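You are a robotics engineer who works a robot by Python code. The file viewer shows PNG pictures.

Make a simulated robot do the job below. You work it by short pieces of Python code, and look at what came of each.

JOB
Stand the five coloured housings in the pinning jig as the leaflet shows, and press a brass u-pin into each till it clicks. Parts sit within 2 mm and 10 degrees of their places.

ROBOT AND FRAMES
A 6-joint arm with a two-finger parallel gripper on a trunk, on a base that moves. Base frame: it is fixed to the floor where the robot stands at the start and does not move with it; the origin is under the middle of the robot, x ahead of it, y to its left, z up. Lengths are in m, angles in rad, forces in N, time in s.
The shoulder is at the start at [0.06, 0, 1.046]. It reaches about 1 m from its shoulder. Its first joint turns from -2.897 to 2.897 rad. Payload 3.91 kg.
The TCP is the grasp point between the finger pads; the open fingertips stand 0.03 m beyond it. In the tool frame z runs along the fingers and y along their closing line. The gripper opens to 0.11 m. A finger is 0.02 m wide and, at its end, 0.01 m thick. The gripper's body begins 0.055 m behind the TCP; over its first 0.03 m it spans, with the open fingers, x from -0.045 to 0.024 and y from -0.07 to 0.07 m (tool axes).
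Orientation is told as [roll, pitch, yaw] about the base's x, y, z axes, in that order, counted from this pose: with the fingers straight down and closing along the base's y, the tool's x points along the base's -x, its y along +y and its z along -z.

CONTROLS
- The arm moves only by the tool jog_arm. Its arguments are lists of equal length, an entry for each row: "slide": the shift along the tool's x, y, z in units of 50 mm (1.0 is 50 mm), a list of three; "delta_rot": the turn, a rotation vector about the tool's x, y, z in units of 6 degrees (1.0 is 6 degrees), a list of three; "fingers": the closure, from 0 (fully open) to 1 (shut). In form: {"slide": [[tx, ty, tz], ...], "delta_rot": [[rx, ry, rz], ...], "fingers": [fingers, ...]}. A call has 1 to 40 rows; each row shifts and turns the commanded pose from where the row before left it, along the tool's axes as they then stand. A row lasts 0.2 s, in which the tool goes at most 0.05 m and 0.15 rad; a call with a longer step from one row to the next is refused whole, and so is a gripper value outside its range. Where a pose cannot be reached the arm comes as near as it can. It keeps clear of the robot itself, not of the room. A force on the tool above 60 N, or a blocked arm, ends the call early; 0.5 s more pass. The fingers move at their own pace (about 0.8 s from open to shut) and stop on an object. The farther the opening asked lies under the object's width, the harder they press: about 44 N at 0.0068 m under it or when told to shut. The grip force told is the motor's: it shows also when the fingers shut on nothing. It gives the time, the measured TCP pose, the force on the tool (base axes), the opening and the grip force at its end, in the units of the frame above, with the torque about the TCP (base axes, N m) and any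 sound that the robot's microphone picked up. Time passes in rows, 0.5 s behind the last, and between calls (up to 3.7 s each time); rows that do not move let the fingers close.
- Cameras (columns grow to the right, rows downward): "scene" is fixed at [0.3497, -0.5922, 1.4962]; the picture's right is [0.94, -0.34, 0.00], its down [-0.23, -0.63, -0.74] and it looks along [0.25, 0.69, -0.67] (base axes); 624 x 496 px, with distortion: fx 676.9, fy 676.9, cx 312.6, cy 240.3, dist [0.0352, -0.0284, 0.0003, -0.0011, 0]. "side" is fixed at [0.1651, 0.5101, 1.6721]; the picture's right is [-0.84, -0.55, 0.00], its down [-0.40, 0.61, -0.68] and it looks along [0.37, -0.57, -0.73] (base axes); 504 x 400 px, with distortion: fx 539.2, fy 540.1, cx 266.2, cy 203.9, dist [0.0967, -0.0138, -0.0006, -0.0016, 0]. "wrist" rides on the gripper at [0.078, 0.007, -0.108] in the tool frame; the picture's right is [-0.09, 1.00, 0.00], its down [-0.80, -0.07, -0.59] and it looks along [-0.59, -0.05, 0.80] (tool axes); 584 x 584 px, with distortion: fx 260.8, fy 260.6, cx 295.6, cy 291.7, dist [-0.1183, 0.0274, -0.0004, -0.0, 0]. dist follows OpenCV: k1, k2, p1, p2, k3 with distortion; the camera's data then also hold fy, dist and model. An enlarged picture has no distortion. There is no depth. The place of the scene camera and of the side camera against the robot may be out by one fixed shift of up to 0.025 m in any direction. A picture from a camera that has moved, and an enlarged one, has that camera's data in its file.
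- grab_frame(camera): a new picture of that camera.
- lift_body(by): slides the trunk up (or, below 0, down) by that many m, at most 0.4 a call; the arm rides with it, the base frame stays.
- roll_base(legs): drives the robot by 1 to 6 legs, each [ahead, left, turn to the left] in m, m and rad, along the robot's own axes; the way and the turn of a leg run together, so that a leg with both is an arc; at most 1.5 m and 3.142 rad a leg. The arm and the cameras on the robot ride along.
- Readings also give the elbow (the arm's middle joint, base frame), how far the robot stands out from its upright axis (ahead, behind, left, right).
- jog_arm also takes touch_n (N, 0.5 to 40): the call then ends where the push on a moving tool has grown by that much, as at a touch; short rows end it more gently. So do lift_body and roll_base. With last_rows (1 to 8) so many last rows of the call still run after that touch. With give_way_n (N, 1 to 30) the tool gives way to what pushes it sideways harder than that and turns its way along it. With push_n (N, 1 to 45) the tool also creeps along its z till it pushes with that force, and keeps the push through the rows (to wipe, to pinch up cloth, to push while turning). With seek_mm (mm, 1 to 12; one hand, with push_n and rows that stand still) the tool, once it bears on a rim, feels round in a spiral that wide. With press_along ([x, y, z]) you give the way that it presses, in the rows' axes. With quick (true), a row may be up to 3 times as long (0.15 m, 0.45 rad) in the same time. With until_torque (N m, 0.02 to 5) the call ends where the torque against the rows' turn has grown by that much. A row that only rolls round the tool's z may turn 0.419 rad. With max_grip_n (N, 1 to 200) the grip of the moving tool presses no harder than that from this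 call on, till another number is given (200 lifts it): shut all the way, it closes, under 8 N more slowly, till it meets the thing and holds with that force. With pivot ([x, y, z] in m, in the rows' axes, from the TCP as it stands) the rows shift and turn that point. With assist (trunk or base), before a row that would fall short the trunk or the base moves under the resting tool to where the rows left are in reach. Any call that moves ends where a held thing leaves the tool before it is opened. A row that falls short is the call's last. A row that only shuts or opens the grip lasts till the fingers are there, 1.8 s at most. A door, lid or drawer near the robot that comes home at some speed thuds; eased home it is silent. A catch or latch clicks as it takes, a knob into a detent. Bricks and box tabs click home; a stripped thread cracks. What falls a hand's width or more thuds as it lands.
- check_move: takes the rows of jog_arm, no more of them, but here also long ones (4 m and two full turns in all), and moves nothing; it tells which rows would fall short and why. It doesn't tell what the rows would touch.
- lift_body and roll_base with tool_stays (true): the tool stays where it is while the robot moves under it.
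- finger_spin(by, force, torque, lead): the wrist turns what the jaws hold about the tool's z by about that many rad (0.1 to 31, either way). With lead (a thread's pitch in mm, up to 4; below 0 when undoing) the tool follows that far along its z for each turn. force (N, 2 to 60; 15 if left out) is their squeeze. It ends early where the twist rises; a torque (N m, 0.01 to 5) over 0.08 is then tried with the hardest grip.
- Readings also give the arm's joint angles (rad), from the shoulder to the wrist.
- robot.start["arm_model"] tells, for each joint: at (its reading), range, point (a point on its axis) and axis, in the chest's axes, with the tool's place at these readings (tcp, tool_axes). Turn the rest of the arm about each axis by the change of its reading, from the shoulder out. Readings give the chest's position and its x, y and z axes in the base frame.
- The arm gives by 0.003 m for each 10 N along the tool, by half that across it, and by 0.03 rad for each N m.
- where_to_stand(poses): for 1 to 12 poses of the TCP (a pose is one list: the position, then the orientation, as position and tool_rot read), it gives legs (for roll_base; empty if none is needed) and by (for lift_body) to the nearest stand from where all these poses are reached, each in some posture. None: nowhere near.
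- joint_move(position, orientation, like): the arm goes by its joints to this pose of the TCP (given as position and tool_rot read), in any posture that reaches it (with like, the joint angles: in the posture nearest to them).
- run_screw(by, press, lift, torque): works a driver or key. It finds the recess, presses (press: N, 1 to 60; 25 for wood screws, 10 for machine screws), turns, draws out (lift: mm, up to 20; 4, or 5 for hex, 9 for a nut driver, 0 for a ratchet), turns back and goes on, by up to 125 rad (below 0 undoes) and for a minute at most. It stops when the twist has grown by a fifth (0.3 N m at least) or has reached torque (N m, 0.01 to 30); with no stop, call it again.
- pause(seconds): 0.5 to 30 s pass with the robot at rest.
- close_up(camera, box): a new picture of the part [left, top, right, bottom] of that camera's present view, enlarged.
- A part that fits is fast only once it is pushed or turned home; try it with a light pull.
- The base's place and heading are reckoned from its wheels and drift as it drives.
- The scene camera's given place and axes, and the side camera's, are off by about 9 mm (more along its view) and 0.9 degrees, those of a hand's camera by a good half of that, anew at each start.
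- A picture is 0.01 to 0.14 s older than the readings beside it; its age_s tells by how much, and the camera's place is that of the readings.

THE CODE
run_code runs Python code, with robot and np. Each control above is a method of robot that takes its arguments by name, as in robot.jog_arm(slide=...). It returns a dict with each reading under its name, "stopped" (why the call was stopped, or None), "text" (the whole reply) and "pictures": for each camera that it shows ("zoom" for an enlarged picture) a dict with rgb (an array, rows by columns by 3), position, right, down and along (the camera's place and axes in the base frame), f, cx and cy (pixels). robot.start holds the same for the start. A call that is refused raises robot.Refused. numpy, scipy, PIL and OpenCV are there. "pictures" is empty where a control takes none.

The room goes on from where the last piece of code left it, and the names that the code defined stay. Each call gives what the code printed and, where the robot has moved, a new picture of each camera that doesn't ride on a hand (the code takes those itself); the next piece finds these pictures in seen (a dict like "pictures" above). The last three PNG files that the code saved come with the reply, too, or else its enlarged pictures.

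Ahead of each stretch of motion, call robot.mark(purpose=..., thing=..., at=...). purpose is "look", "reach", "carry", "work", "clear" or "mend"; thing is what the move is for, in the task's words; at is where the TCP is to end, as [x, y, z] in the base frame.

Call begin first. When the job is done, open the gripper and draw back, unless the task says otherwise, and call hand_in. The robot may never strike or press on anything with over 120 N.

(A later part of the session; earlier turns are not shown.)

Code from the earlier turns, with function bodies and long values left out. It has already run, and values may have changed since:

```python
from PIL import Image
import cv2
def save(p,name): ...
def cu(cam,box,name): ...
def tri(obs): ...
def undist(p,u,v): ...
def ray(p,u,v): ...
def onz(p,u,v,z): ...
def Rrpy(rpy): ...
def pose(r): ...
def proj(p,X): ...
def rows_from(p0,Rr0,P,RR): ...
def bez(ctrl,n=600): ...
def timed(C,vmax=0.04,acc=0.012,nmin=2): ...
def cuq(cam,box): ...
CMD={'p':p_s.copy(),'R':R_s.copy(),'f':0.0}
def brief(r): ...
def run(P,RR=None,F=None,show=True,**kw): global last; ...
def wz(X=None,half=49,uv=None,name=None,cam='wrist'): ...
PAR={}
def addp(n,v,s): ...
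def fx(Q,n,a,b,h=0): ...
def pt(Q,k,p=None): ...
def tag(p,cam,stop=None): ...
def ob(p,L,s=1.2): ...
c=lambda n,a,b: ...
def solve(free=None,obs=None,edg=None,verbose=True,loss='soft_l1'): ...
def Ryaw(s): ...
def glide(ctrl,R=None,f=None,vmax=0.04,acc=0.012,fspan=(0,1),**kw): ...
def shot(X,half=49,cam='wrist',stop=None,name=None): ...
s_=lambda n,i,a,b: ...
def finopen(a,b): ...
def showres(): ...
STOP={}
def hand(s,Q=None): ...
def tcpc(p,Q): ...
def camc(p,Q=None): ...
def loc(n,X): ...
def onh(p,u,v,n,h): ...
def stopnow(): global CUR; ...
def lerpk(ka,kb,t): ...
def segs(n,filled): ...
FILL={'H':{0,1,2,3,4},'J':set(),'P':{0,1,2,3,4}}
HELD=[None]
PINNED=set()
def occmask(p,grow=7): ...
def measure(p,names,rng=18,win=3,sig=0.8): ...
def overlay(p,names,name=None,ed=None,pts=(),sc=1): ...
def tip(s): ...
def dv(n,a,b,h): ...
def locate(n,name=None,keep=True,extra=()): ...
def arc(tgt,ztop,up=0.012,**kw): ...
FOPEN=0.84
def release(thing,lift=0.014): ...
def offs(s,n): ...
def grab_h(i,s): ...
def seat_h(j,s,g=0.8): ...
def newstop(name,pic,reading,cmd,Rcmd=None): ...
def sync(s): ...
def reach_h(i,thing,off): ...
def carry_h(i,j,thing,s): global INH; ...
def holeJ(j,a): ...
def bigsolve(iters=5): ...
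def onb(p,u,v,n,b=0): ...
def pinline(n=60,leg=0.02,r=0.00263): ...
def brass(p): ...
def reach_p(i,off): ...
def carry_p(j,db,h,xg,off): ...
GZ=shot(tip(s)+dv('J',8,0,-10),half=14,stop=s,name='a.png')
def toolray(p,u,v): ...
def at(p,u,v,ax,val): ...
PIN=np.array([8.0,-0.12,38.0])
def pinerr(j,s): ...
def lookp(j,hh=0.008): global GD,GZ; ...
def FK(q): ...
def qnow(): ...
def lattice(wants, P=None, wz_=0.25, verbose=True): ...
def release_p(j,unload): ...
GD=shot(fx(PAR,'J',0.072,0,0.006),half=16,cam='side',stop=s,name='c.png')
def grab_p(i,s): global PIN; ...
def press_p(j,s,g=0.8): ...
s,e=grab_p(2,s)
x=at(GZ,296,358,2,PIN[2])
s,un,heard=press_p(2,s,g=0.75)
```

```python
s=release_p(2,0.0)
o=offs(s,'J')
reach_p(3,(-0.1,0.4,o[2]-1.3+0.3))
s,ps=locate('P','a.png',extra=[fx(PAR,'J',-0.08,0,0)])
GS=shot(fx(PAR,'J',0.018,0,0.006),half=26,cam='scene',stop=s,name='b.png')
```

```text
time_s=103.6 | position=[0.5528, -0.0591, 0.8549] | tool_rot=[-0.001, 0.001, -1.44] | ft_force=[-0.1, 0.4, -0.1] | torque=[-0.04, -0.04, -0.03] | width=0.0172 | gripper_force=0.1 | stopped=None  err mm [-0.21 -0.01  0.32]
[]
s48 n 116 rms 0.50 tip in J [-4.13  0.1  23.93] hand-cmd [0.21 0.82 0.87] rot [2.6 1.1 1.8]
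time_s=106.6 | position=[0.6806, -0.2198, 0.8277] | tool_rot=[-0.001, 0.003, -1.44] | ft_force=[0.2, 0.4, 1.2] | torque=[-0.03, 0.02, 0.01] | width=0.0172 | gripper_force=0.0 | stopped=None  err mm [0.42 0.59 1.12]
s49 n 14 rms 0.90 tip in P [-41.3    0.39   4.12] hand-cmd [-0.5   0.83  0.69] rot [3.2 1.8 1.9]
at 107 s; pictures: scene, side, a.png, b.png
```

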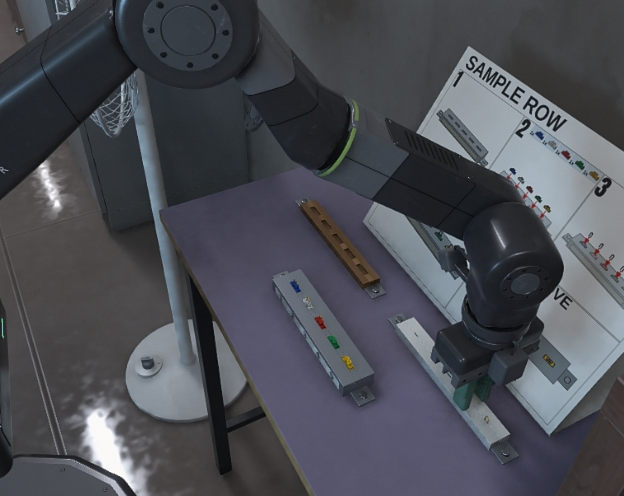

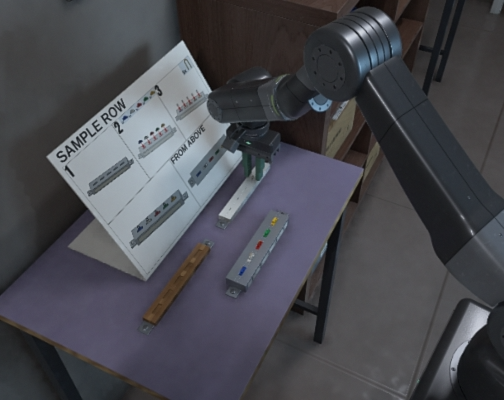

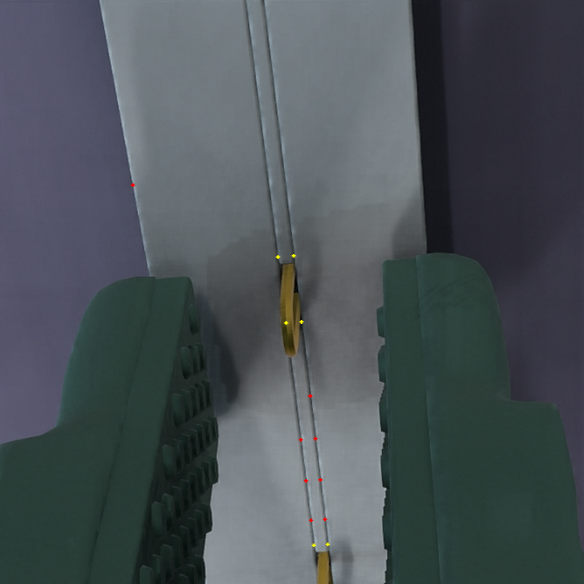

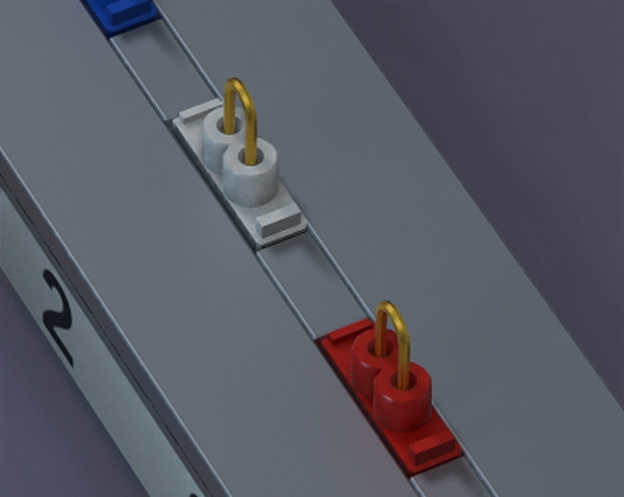

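```python
_proj=proj
def occmask(p,grow=7):
    q=camc(p);H,W=p['rgb'].shape[:2];m=np.zeros((H,W),np.uint8);m2=m.copy()
    def box(m,f,xs,ys,zs):
        X=np.array([f(x,y,z) for x in xs for y in ys for z in zs])
        if ((X-q['position'])@q['along']).min()<0.02: return
        cv2.fillConvexPoly(m,cv2.convexHull(np.clip(proj(q,X),-2e4,2e4).astype(np.int32)),1)
    if p.get('stop'):
        T,R=hand(p['stop']);f=lambda x,y,z:T+R@np.array([x,y,z]);w=p['width']/2
        for sg in (1,-1):
            box(m,f,(-.0105,.0105),(sg*w,sg*(w+.0115)),(.03,-.055));box(m,f,(-.0115,.0115),(sg*w,sg*(w+.017)),(.003,-.055))
        box(m,f,(-.025,.025),(-.06,.06),(-.055,-.08))
        if HELD[0]=='p': box(m,f,(.001,.009),(-.0007,.0007),(.025,.04))
    for i in FILL['J']:
        f=lambda x,y,z:fx(PAR,'J',(2-i)*.036+x,y,z)
        box(m2,f,(-.0104,.0104),(-.0033,.0033),(0,.0009));box(m2,f,(-.0105,-.009),(-.0025,.0025),(0,.004));box(m2,f,(-.0055,.0055),(-.003,.003),(0,.0065))
        if i in PINNED: box(m2,f,(-.0035,.0035),(-.001,.001),(0,.016))
    for i in FILL['P']: box(m2,lambda x,y,z:fx(PAR,'P',(2-i)*.036+x,y,z),(-.0035,.0035),(-.001,.001),(0,.011))
    return cv2.dilate(m,np.ones((2*grow+1,2*grow+1),np.uint8))|cv2.dilate(m2,np.ones((5,5),np.uint8))
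s,ps=locate('P',None,extra=[fx(PAR,'J',-0.085,0,0),fx(PAR,'P',0.085,0,0)])
S=solve([s],[(ps[0],[(s_('P',3,1,-1),278.5,264.5,1),(s_('P',3,1,1),294.5,263,1),(s_('P',4,1,-1),315,552,1)])],STOP[s]['ed']);print(loc('P',tip(s))*1000)
overlay(ps[0],'P','a.png',STOP[s]['ed']);
```

```text
s50 n 150 rms 0.85 tip in P [-41.26   0.25   2.65] hand-cmd [-0.49  0.86 -0.78] rot [3.4 7.3 1. ]
rms 0.8769647745639947 156
s50 [ 0.46  0.07 -1.75  0.05  6.02 -1.41] +- [0.05 0.07 0.16 0.95 1.66 0.35]
[-41.2482   0.2463   2.5658]
at 107 s; pictures: a.png
```

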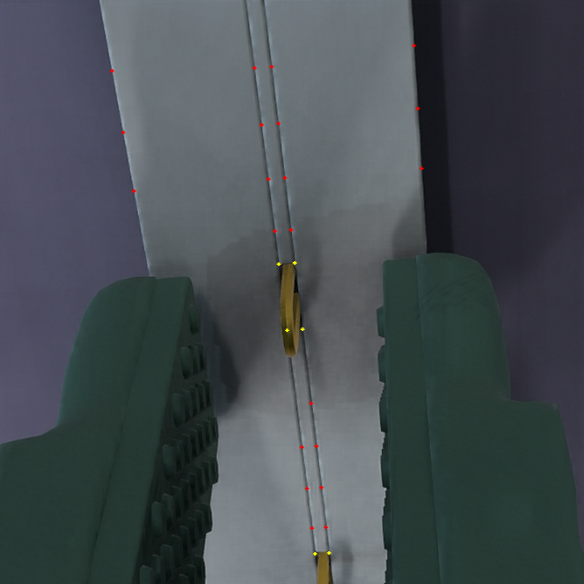

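```python
ob(ps[0],[(s_('P',3,1,-1),278.5,264.5),(s_('P',3,1,1),294.5,263),(s_('P',4,1,-1),315,552)],1)
addp('hJ',0.00568,0.00005)
bigsolve()
for k in ('s31','s32','s39','s40','s44','s45','s50'): print(k,loc('P',tip(k))*1000)
for k in ('s36','s37','s42','s47'): print(k,loc('J',tip(k))*1000)
save(GZ,'a.png')
```

```text
rms 0.4836487663231089 6022
c_wrist [ 6.31  0.78  3.14 -4.05 -4.15 -2.12] +- [0.1  0.21 0.29 0.43 0.55 0.5 ]
c_scene [-11.45   9.99  11.01 -10.19   9.3   -3.09] +- [0.74 0.8  0.62 0.78 0.78 0.76]
c_side [ -8.33  11.42   2.     0.26   6.15 -15.08] +- [1.27 1.34 0.71 1.18 1.12 0.78]
J [552.98 -54.57 801.66 128.16] +- [0.06 0.1  0.34 0.45]
H [639.19  97.72 791.15 128.72] +- [0.08 0.11 0.34 0.48]
P [ 675.11 -179.91  793.34  128.94] +- [0.1  0.15 0.35 0.56]
dJ [99.87 21.95 11.03  3.53] +- [0.05 0.01 0.02 0.01]
dH [98.01 13.97 11.49  3.68] +- [0.04 0.01 0.01 0.01]
dP [97.85 14.    3.68  0.8 ] +- [0.09 0.02 0.06 0.01]
pitch [36.01] +- [0.02]
fin [ 9.6   0.86 29.98] +- [0.09 0.04 0.3 ]
hole [2.64 6.48] +- [0.02 0.12]
wopen [110.19] +- [0.27]
hJ [5.68] +- [0.05]
oJ0 [ 0.22 -0.11 -2.61] +- [ 0.06  0.04 11.8 ]
oJ1 [-0.15 -0.14 -5.01] +- [ 0.06  0.04 11.84]
oJ2 [ 0.21 -0.15 -2.21] +- [ 0.07  0.04 11.78]
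oJ3 [-0.04  0.31 -1.46] +- [ 0.07  0.04 11.81]
oJ4 [-0.32  0.33 -2.51] +- [ 0.07  0.04 11.85]
s31 [66.7469  0.3031  3.1038]
s32 [66.5589  0.396   2.7754]
s39 [30.8533  0.1121  3.0868]
s40 [30.8618 -0.1108  3.3946]
s44 [-4.8145 -0.1344  3.786 ]
s45 [-4.5359  0.3477  3.9685]
s50 [-40.9314   0.3028   3.3026]
s36 [66.7994  0.361   7.8679]
s37 [66.7624  0.0999  7.5575]
s42 [30.5734  0.4883  8.1335]
s47 [-3.8851  0.009   8.9455]
at 107 s; pictures: a.png
```

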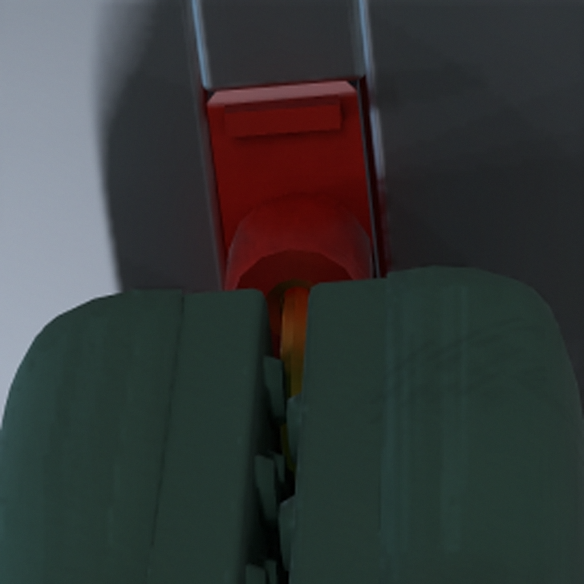

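```python
def grab_p(i,s):
    global PIN
    e=loc('P',tip(s))*1000
    db=-e[1]*0.8 if abs(e[1])>0.2 else 0;dh=(3.2-e[2]) if abs(3.2-e[2])>0.6 else 0
    t=CMD['p']+dv('P',0,db,dh)
    r=run([t,t,t],F=[0.92,1,1],max_grip_n=45);HELD[0]='p'
    s,ps=locate('P',None,extra=[fx(PAR,'J',-0.085,0,0),fx(PAR,'P',0.085,0,0)])
    e=loc('P',tip(s))*1000;PIN=np.array([(2-i)*36+2.55-e[0],-0.12,35.1+e[2]]);print('PIN',PIN)
    return s,e
s,e=grab_p(3,s)
assert last['width']>0.0001 and abs(last['ft_force'][0])<4
carry_p(3,-e[1]*0.7,5.68+PIN[2]-30+1.9,PIN[0]-2.64,(0.2,0.8,0.2));FILL['P'].discard(3)
s=lookp(3)
```

```text
time_s=107.8 | position=[0.6804, -0.2203, 0.8281] | tool_rot=[0.007, -0.001, -1.441] | ft_force=[-0.7, 0.3, 0.8] | torque=[0.0, 0.02, -0.03] | width=0.0006 | gripper_force=44.3 | stopped=None  err mm [0.46 0.12 1.52]
s51 n 132 rms 0.36 tip in P [-41.62   0.14   3.97] hand-cmd [-0.81  0.38  0.73] rot [ 0.3 -6.1  1.3]
PIN [ 8.1714 -0.12   39.0727]
time_s=111.1 | position=[0.5583, -0.0962, 0.8485] | tool_rot=[0.007, -0.001, -1.441] | ft_force=[0.6, -1.0, -0.4] | torque=[-0.01, -0.02, -0.02] | width=0.0006 | gripper_force=43.8 | stopped=None  err mm [ 0.47 -0.14  0.38]
s52 n 155 rms 0.71 tip in J [-41.06   0.19  17.22] hand-cmd [0.75 0.48 0.77] rot [-0.4 -6.8  1.7]
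pin-hole [ 0.5177 -0.1954  2.4559] hole px [295.1099 313.7322] tip px [287.8661 327.3509]
at 111 s; pictures: scene, side, a.png, b.png
```

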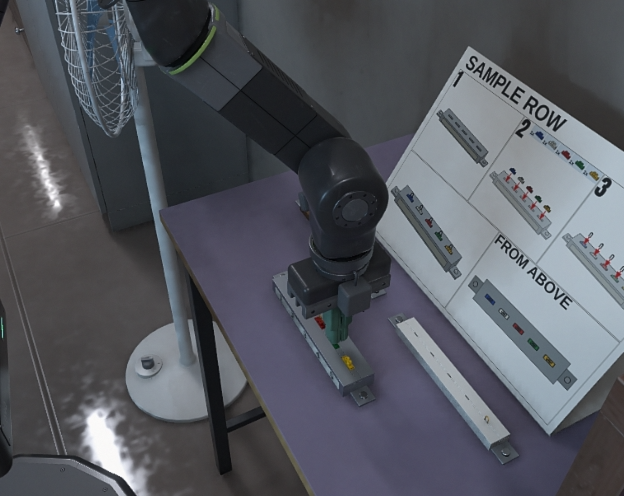

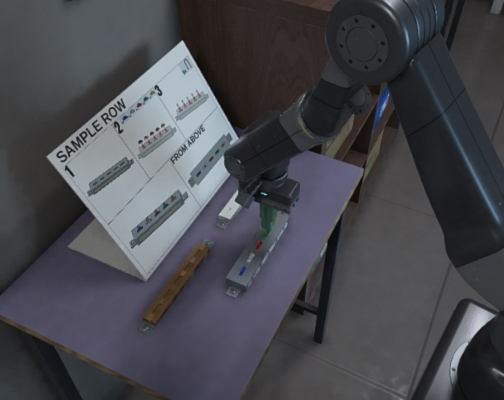

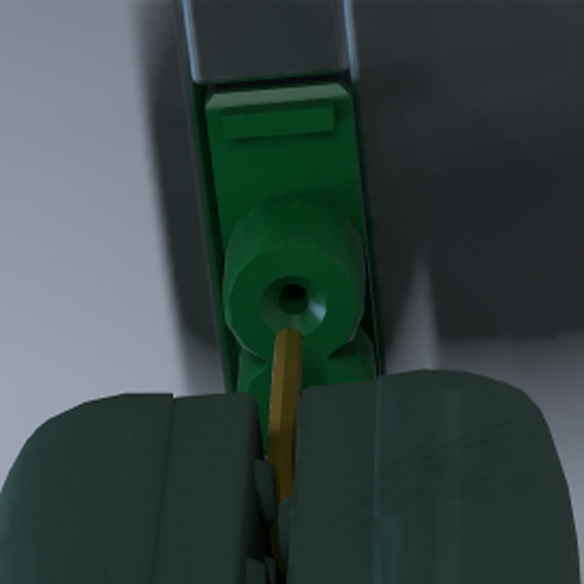

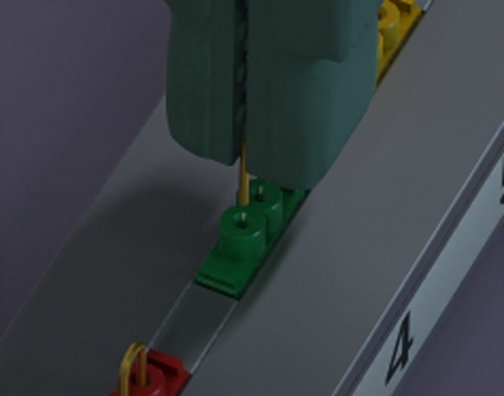

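```python
def refine_p(j,s,hole,tp):
    S=solve([s],[(GZ,[(holeJ(j,1),hole[0],hole[1],0.15)])],STOP[s]['ed'],verbose=False)
    x=at(GZ,tp[0],tp[1],2,PIN[2]);PIN[:2]=x[:2];print(PIN,pinerr(j,s),proj(camc(GZ),pt(PAR,holeJ(j,1))))
    return pinerr(j,s)
e=refine_p(3,s,(294,306),(288,333))
assert abs(e[0])<0.5
s,un,heard=press_p(3,s,g=0.6)
```

```text
[ 7.9044 -0.1442 39.0727] [-0.0508 -0.1942  2.612 ] [[293.9879 306.0635]]
time_s=114.2 | position=[0.5583, -0.0955, 0.839] | tool_rot=[0.007, -0.001, -1.441] | ft_force=[-0.1, 0.5, 8.5] | torque=[0.04, 0.01, -0.01] | width=0.0006 | gripper_force=43.8 | stopped=None  err mm [0.35 0.52 2.7 ]
['heard: snap']
s53 n 152 rms 0.52 tip in J [-41.74   0.42   8.16] hand-cmd [0.04 0.56 3.51] rot [-0.1 -7.8  1.9]
pin-hole [-0.4257  0.0138 -6.6068] hole px [295.0371 314.0139] tip px [300.8 255.3]
at 114 s; pictures: scene, side, a.png, b.png
```

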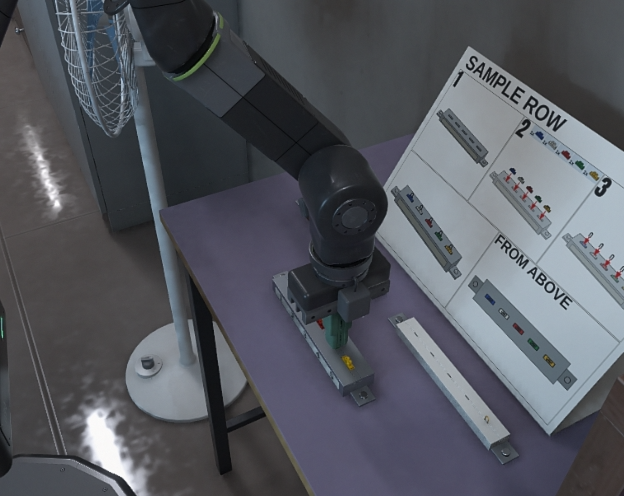

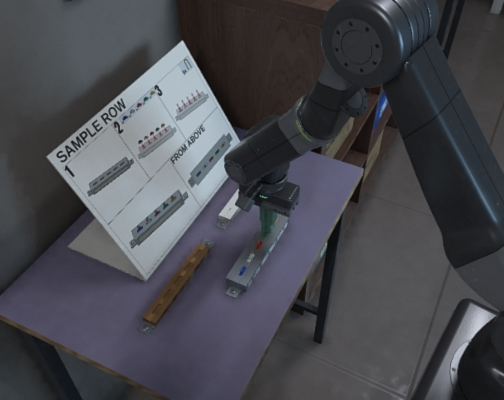

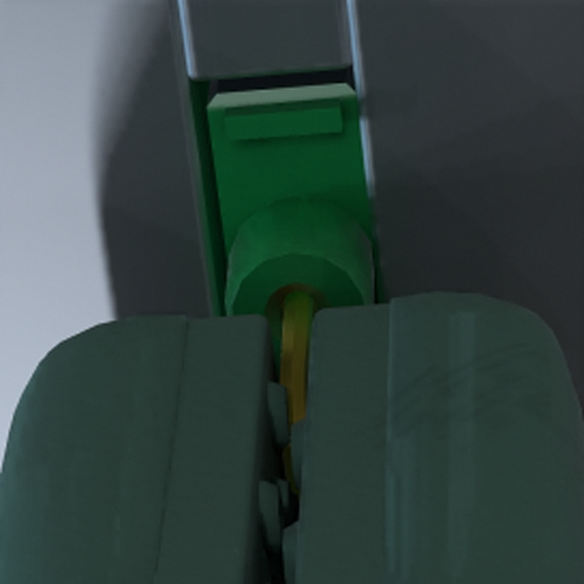

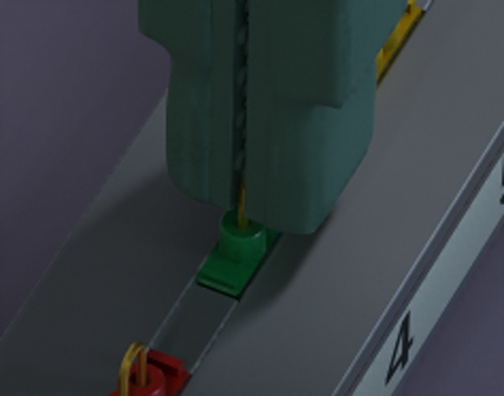

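```python
s=release_p(3,0.0027)
reach_p(4,(-0.4,0.6,0.4))
s,ps=locate('P','a.png',extra=[fx(PAR,'J',-0.085,0,0),fx(PAR,'P',0.05,0,0)])
GS=shot(fx(PAR,'J',-0.018,0,0.006),half=26,cam='scene',stop=s,name='b.png')
```

```text
time_s=116.3 | position=[0.5591, -0.0959, 0.8558] | tool_rot=[0.007, -0.001, -1.441] | ft_force=[0.3, 0.4, 0.2] | torque=[0.03, -0.01, 0.01] | width=0.0174 | gripper_force=0.1 | stopped=None  err mm [1.15 0.12 0.8 ]
[]
s54 n 108 rms 0.97 tip in J [-41.81   0.56  24.53] hand-cmd [-0.09  0.76  1.19] rot [ 1.6 -5.6  3.4]
time_s=119.1 | position=[0.6843, -0.2558, 0.8273] | tool_rot=[0.005, 0.001, -1.441] | ft_force=[1.3, 0.3, 0.7] | torque=[-0.01, -0.04, 0.0] | width=0.0174 | gripper_force=0.1 | stopped=None  err mm [-0.07  0.15  1.06]
s55 n 128 rms 0.31 tip in P [-76.76  -0.56   3.15] hand-cmd [-0.21 -0.1   0.25] rot [ 2.2 -4.3  2.1]
at 119 s; pictures: scene, side, a.png, b.png
```

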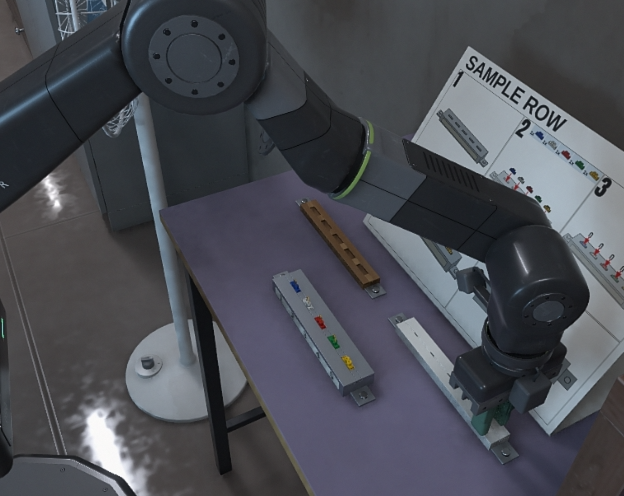

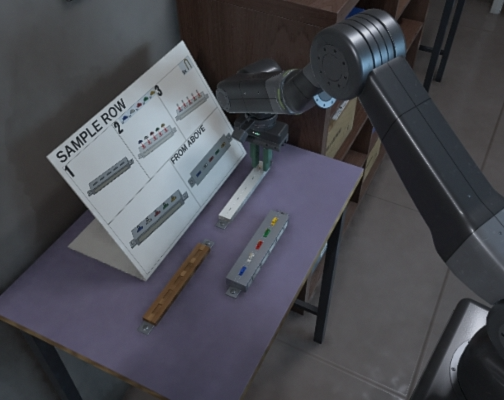

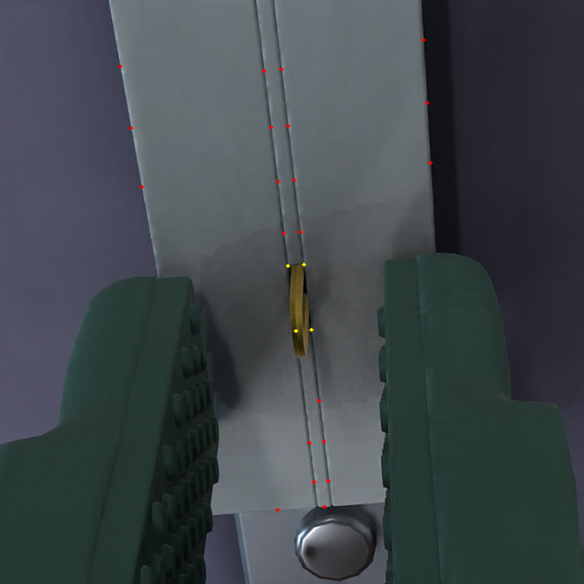

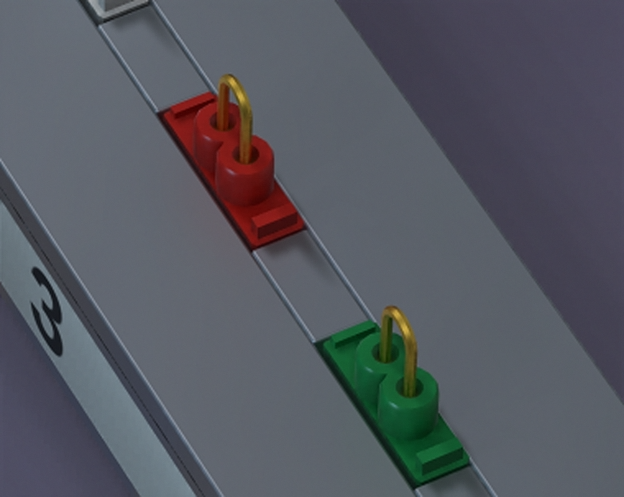

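```python
s,e=grab_p(4,s)
assert last['width']>0.0001 and abs(last['ft_force'][0])<4
carry_p(4,-e[1]*0.7,5.68+PIN[2]-30+1.9,PIN[0]-2.64,(0.2,0.5,0.5));FILL['P'].discard(4)
s=lookp(4)
```

```text
time_s=120.2 | position=[0.6848, -0.2559, 0.8273] | tool_rot=[0.005, 0.003, -1.441] | ft_force=[1.0, 0.4, 0.1] | torque=[0.0, 0.02, 0.0] | width=0.0004 | gripper_force=44.1 | stopped=None  err mm [-0.01 -0.01  1.06]
s56 n 99 rms 0.44 tip in P [-77.12  -0.06   3.62] hand-cmd [-0.62 -0.03  0.72] rot [ 3.9 -3.7  1.1]
PIN [ 7.668  -0.12   38.7213]
time_s=123.3 | position=[0.565, -0.1321, 0.8484] | tool_rot=[0.005, 0.001, -1.441] | ft_force=[-0.7, 0.5, 0.5] | torque=[0.01, -0.01, -0.01] | width=0.0004 | gripper_force=44.0 | stopped=None  err mm [ 2.28 -0.6   0.94]
s57 n 122 rms 0.57 tip in J [-77.62   0.34  16.84] hand-cmd [-0.14  0.4   1.04] rot [ 2.6 -3.5  2.1]
pin-hole [-0.2319 -0.0978  2.452 ] hole px [294.8443 313.5973] tip px [291.468 342.605]
at 123 s; pictures: scene, side, a.png, b.png
```

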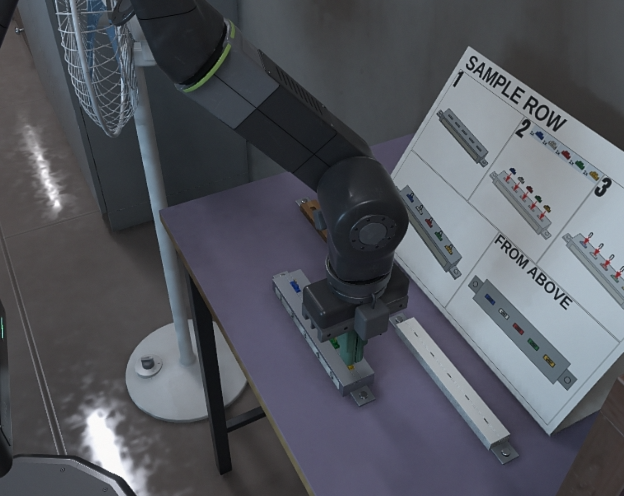

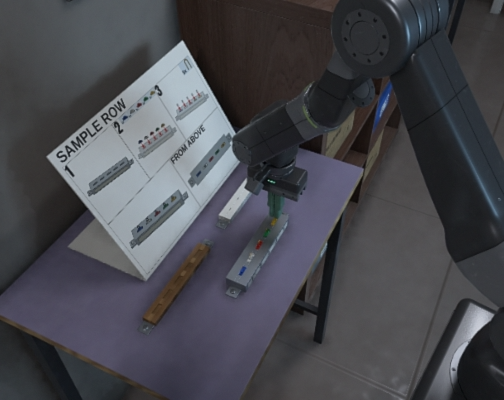

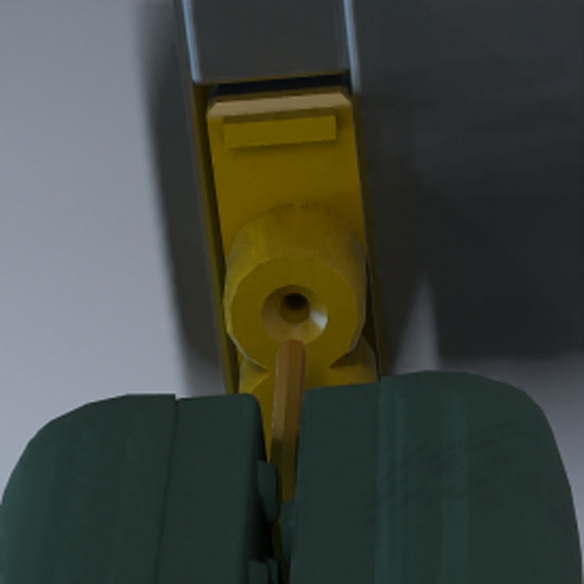

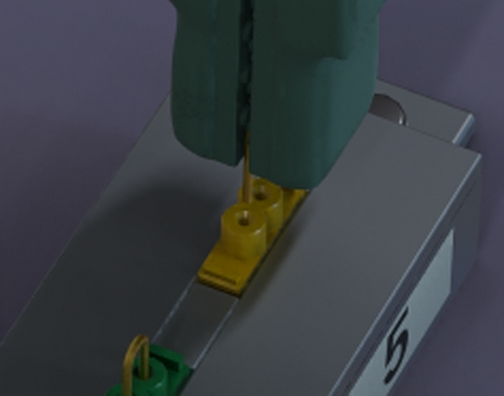

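```python
e=refine_p(4,s,(294.5,315),(291,345))
assert abs(e[0])<0.6
s,un,heard=press_p(4,s,g=0.8)
```

```text
[ 7.5566 -0.1532 38.7213] [-0.3021 -0.1142  2.4015] [[294.5357 314.9735]]
time_s=126.5 | position=[0.5635, -0.1312, 0.8405] | tool_rot=[0.005, 0.003, -1.441] | ft_force=[0.4, -0.4, 8.7] | torque=[0.06, 0.05, 0.01] | width=0.0004 | gripper_force=43.9 | stopped=None  err mm [0.72 0.05 4.64]
['heard: snap']
s58 n 122 rms 0.81 tip in J [-76.91   0.32   7.93] hand-cmd [0.32 0.24 3.73] rot [ 3.3 -4.9  0.8]
pin-hole [ 0.3761 -0.1337 -6.4496] hole px [295.5795 314.2558] tip px [296.1 240.4]
at 127 s; pictures: scene, side, a.png, b.png
```

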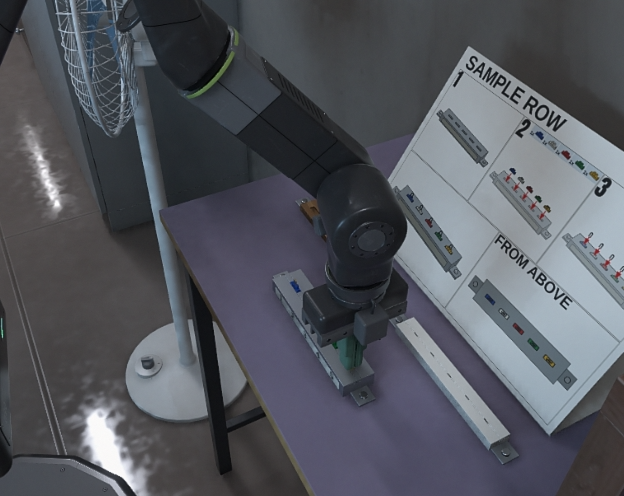

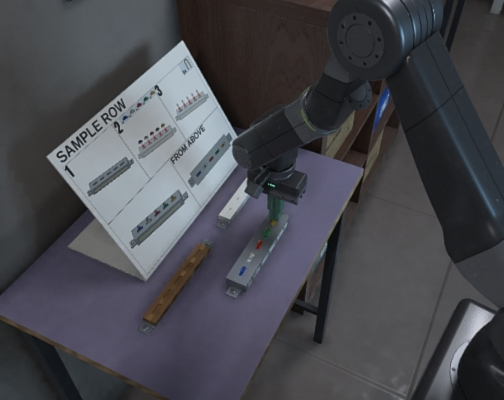

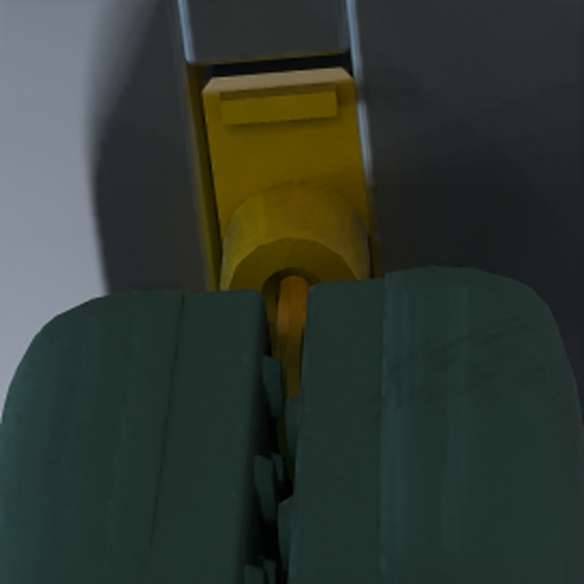

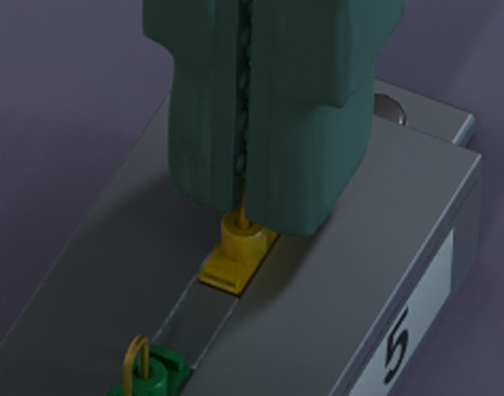

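```python
end=np.array([0.50,-0.09,1.01])
robot.mark(purpose='clear',thing='brass u-pin',at=end.tolist())
p=CMD['p']+[0,0,0.0028];P,u=timed(bez([p,p+[0,0,0.05],p+[0,0,0.10],end]),0.035,0.007)
F=[1,FOPEN]+list(FOPEN*(1-np.clip((u-0.1)/0.8,0,1)))
r=run(np.array([p,p]+list(P)),F=F);HELD[0]=None;PINNED.add(4)
print([l for l in r['text'].split('\n') if 'heard' in l])
s=stopnow()
F1=shot(fx(PAR,'J',0,0,0.005),half=78,cam='scene',stop=s,name='a.png')
F2=shot(fx(PAR,'J',0,0,0.005),half=52,cam='side',stop=s,name='b.png')
tiles=[];FIN=[]
for cam,half in (('scene',20),('side',16)):
    row=[]
    for j in range(5):
        X=fx(PAR,'J',(2-j)*.036,0,0.006);p_=shot(X,half=half,cam=cam,stop=s);FIN.append(p_)
        L=pinline(3,0.0055);pts=[fx(PAR,'J',(2-j)*.036+l[0],0,0.00568+0.0082+l[1]) for l in L]
        im=overlay(p_,'J',None,None,pts);u_,v_=proj(camc(p_),X)[0].astype(int);row.append(im[v_-130:v_+130,u_-100:u_+100])
    tiles.append(np.hstack(row))
Image.fromarray(np.vstack(tiles)).save('c.png')
```

```text
time_s=129.8 | position=[0.5015, -0.0895, 1.0109] | tool_rot=[0.0, 0.006, -1.439] | ft_force=[-0.5, -0.1, 0.9] | torque=[0.0, -0.02, 0.01] | width=0.1099 | gripper_force=0.1 | stopped=None  err mm [1.5 0.5 0.9]
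[]
at 130 s; pictures: scene, side, a.png, b.png, c.png
```

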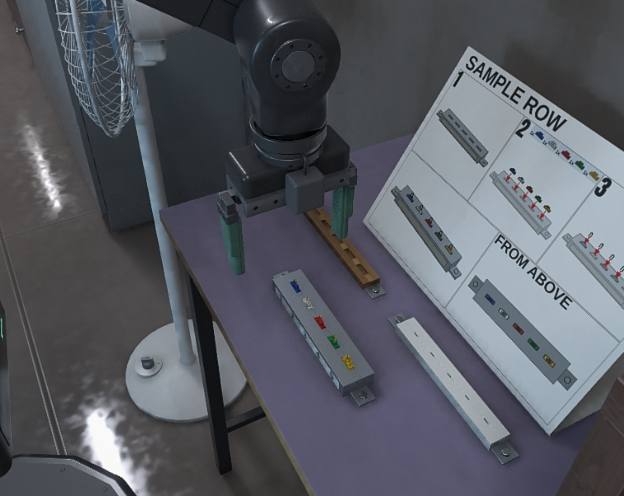

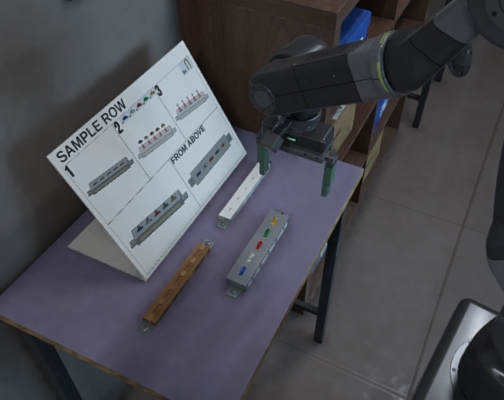

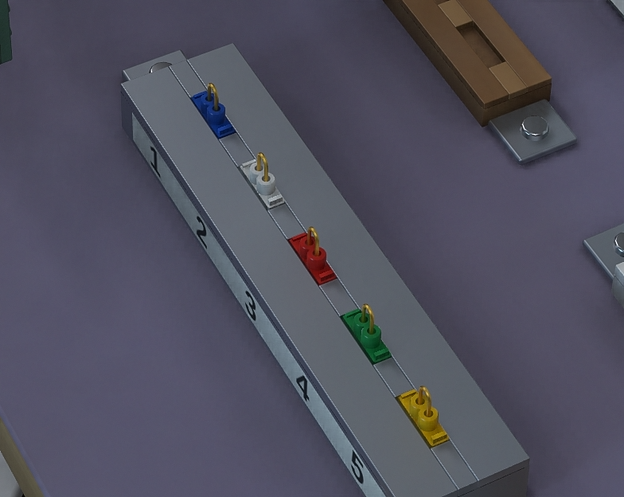

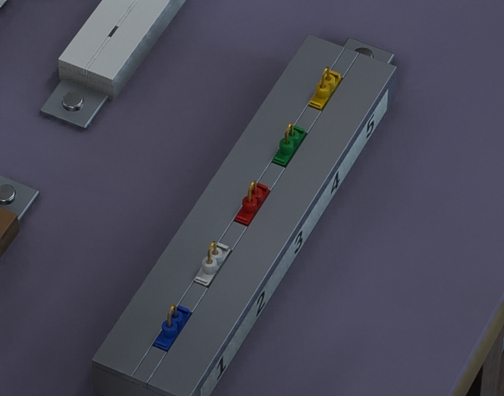

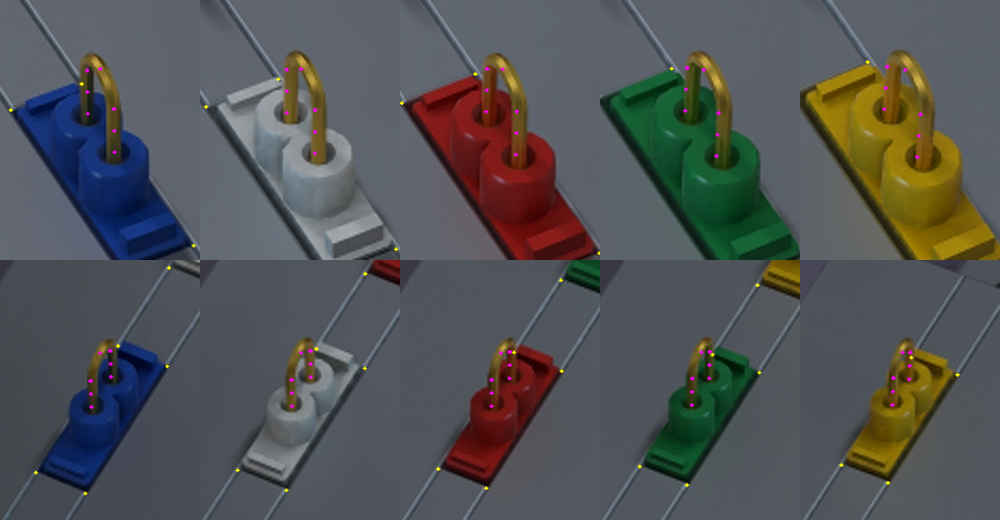

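Request:
hand_in()

```text
Handed in.
```

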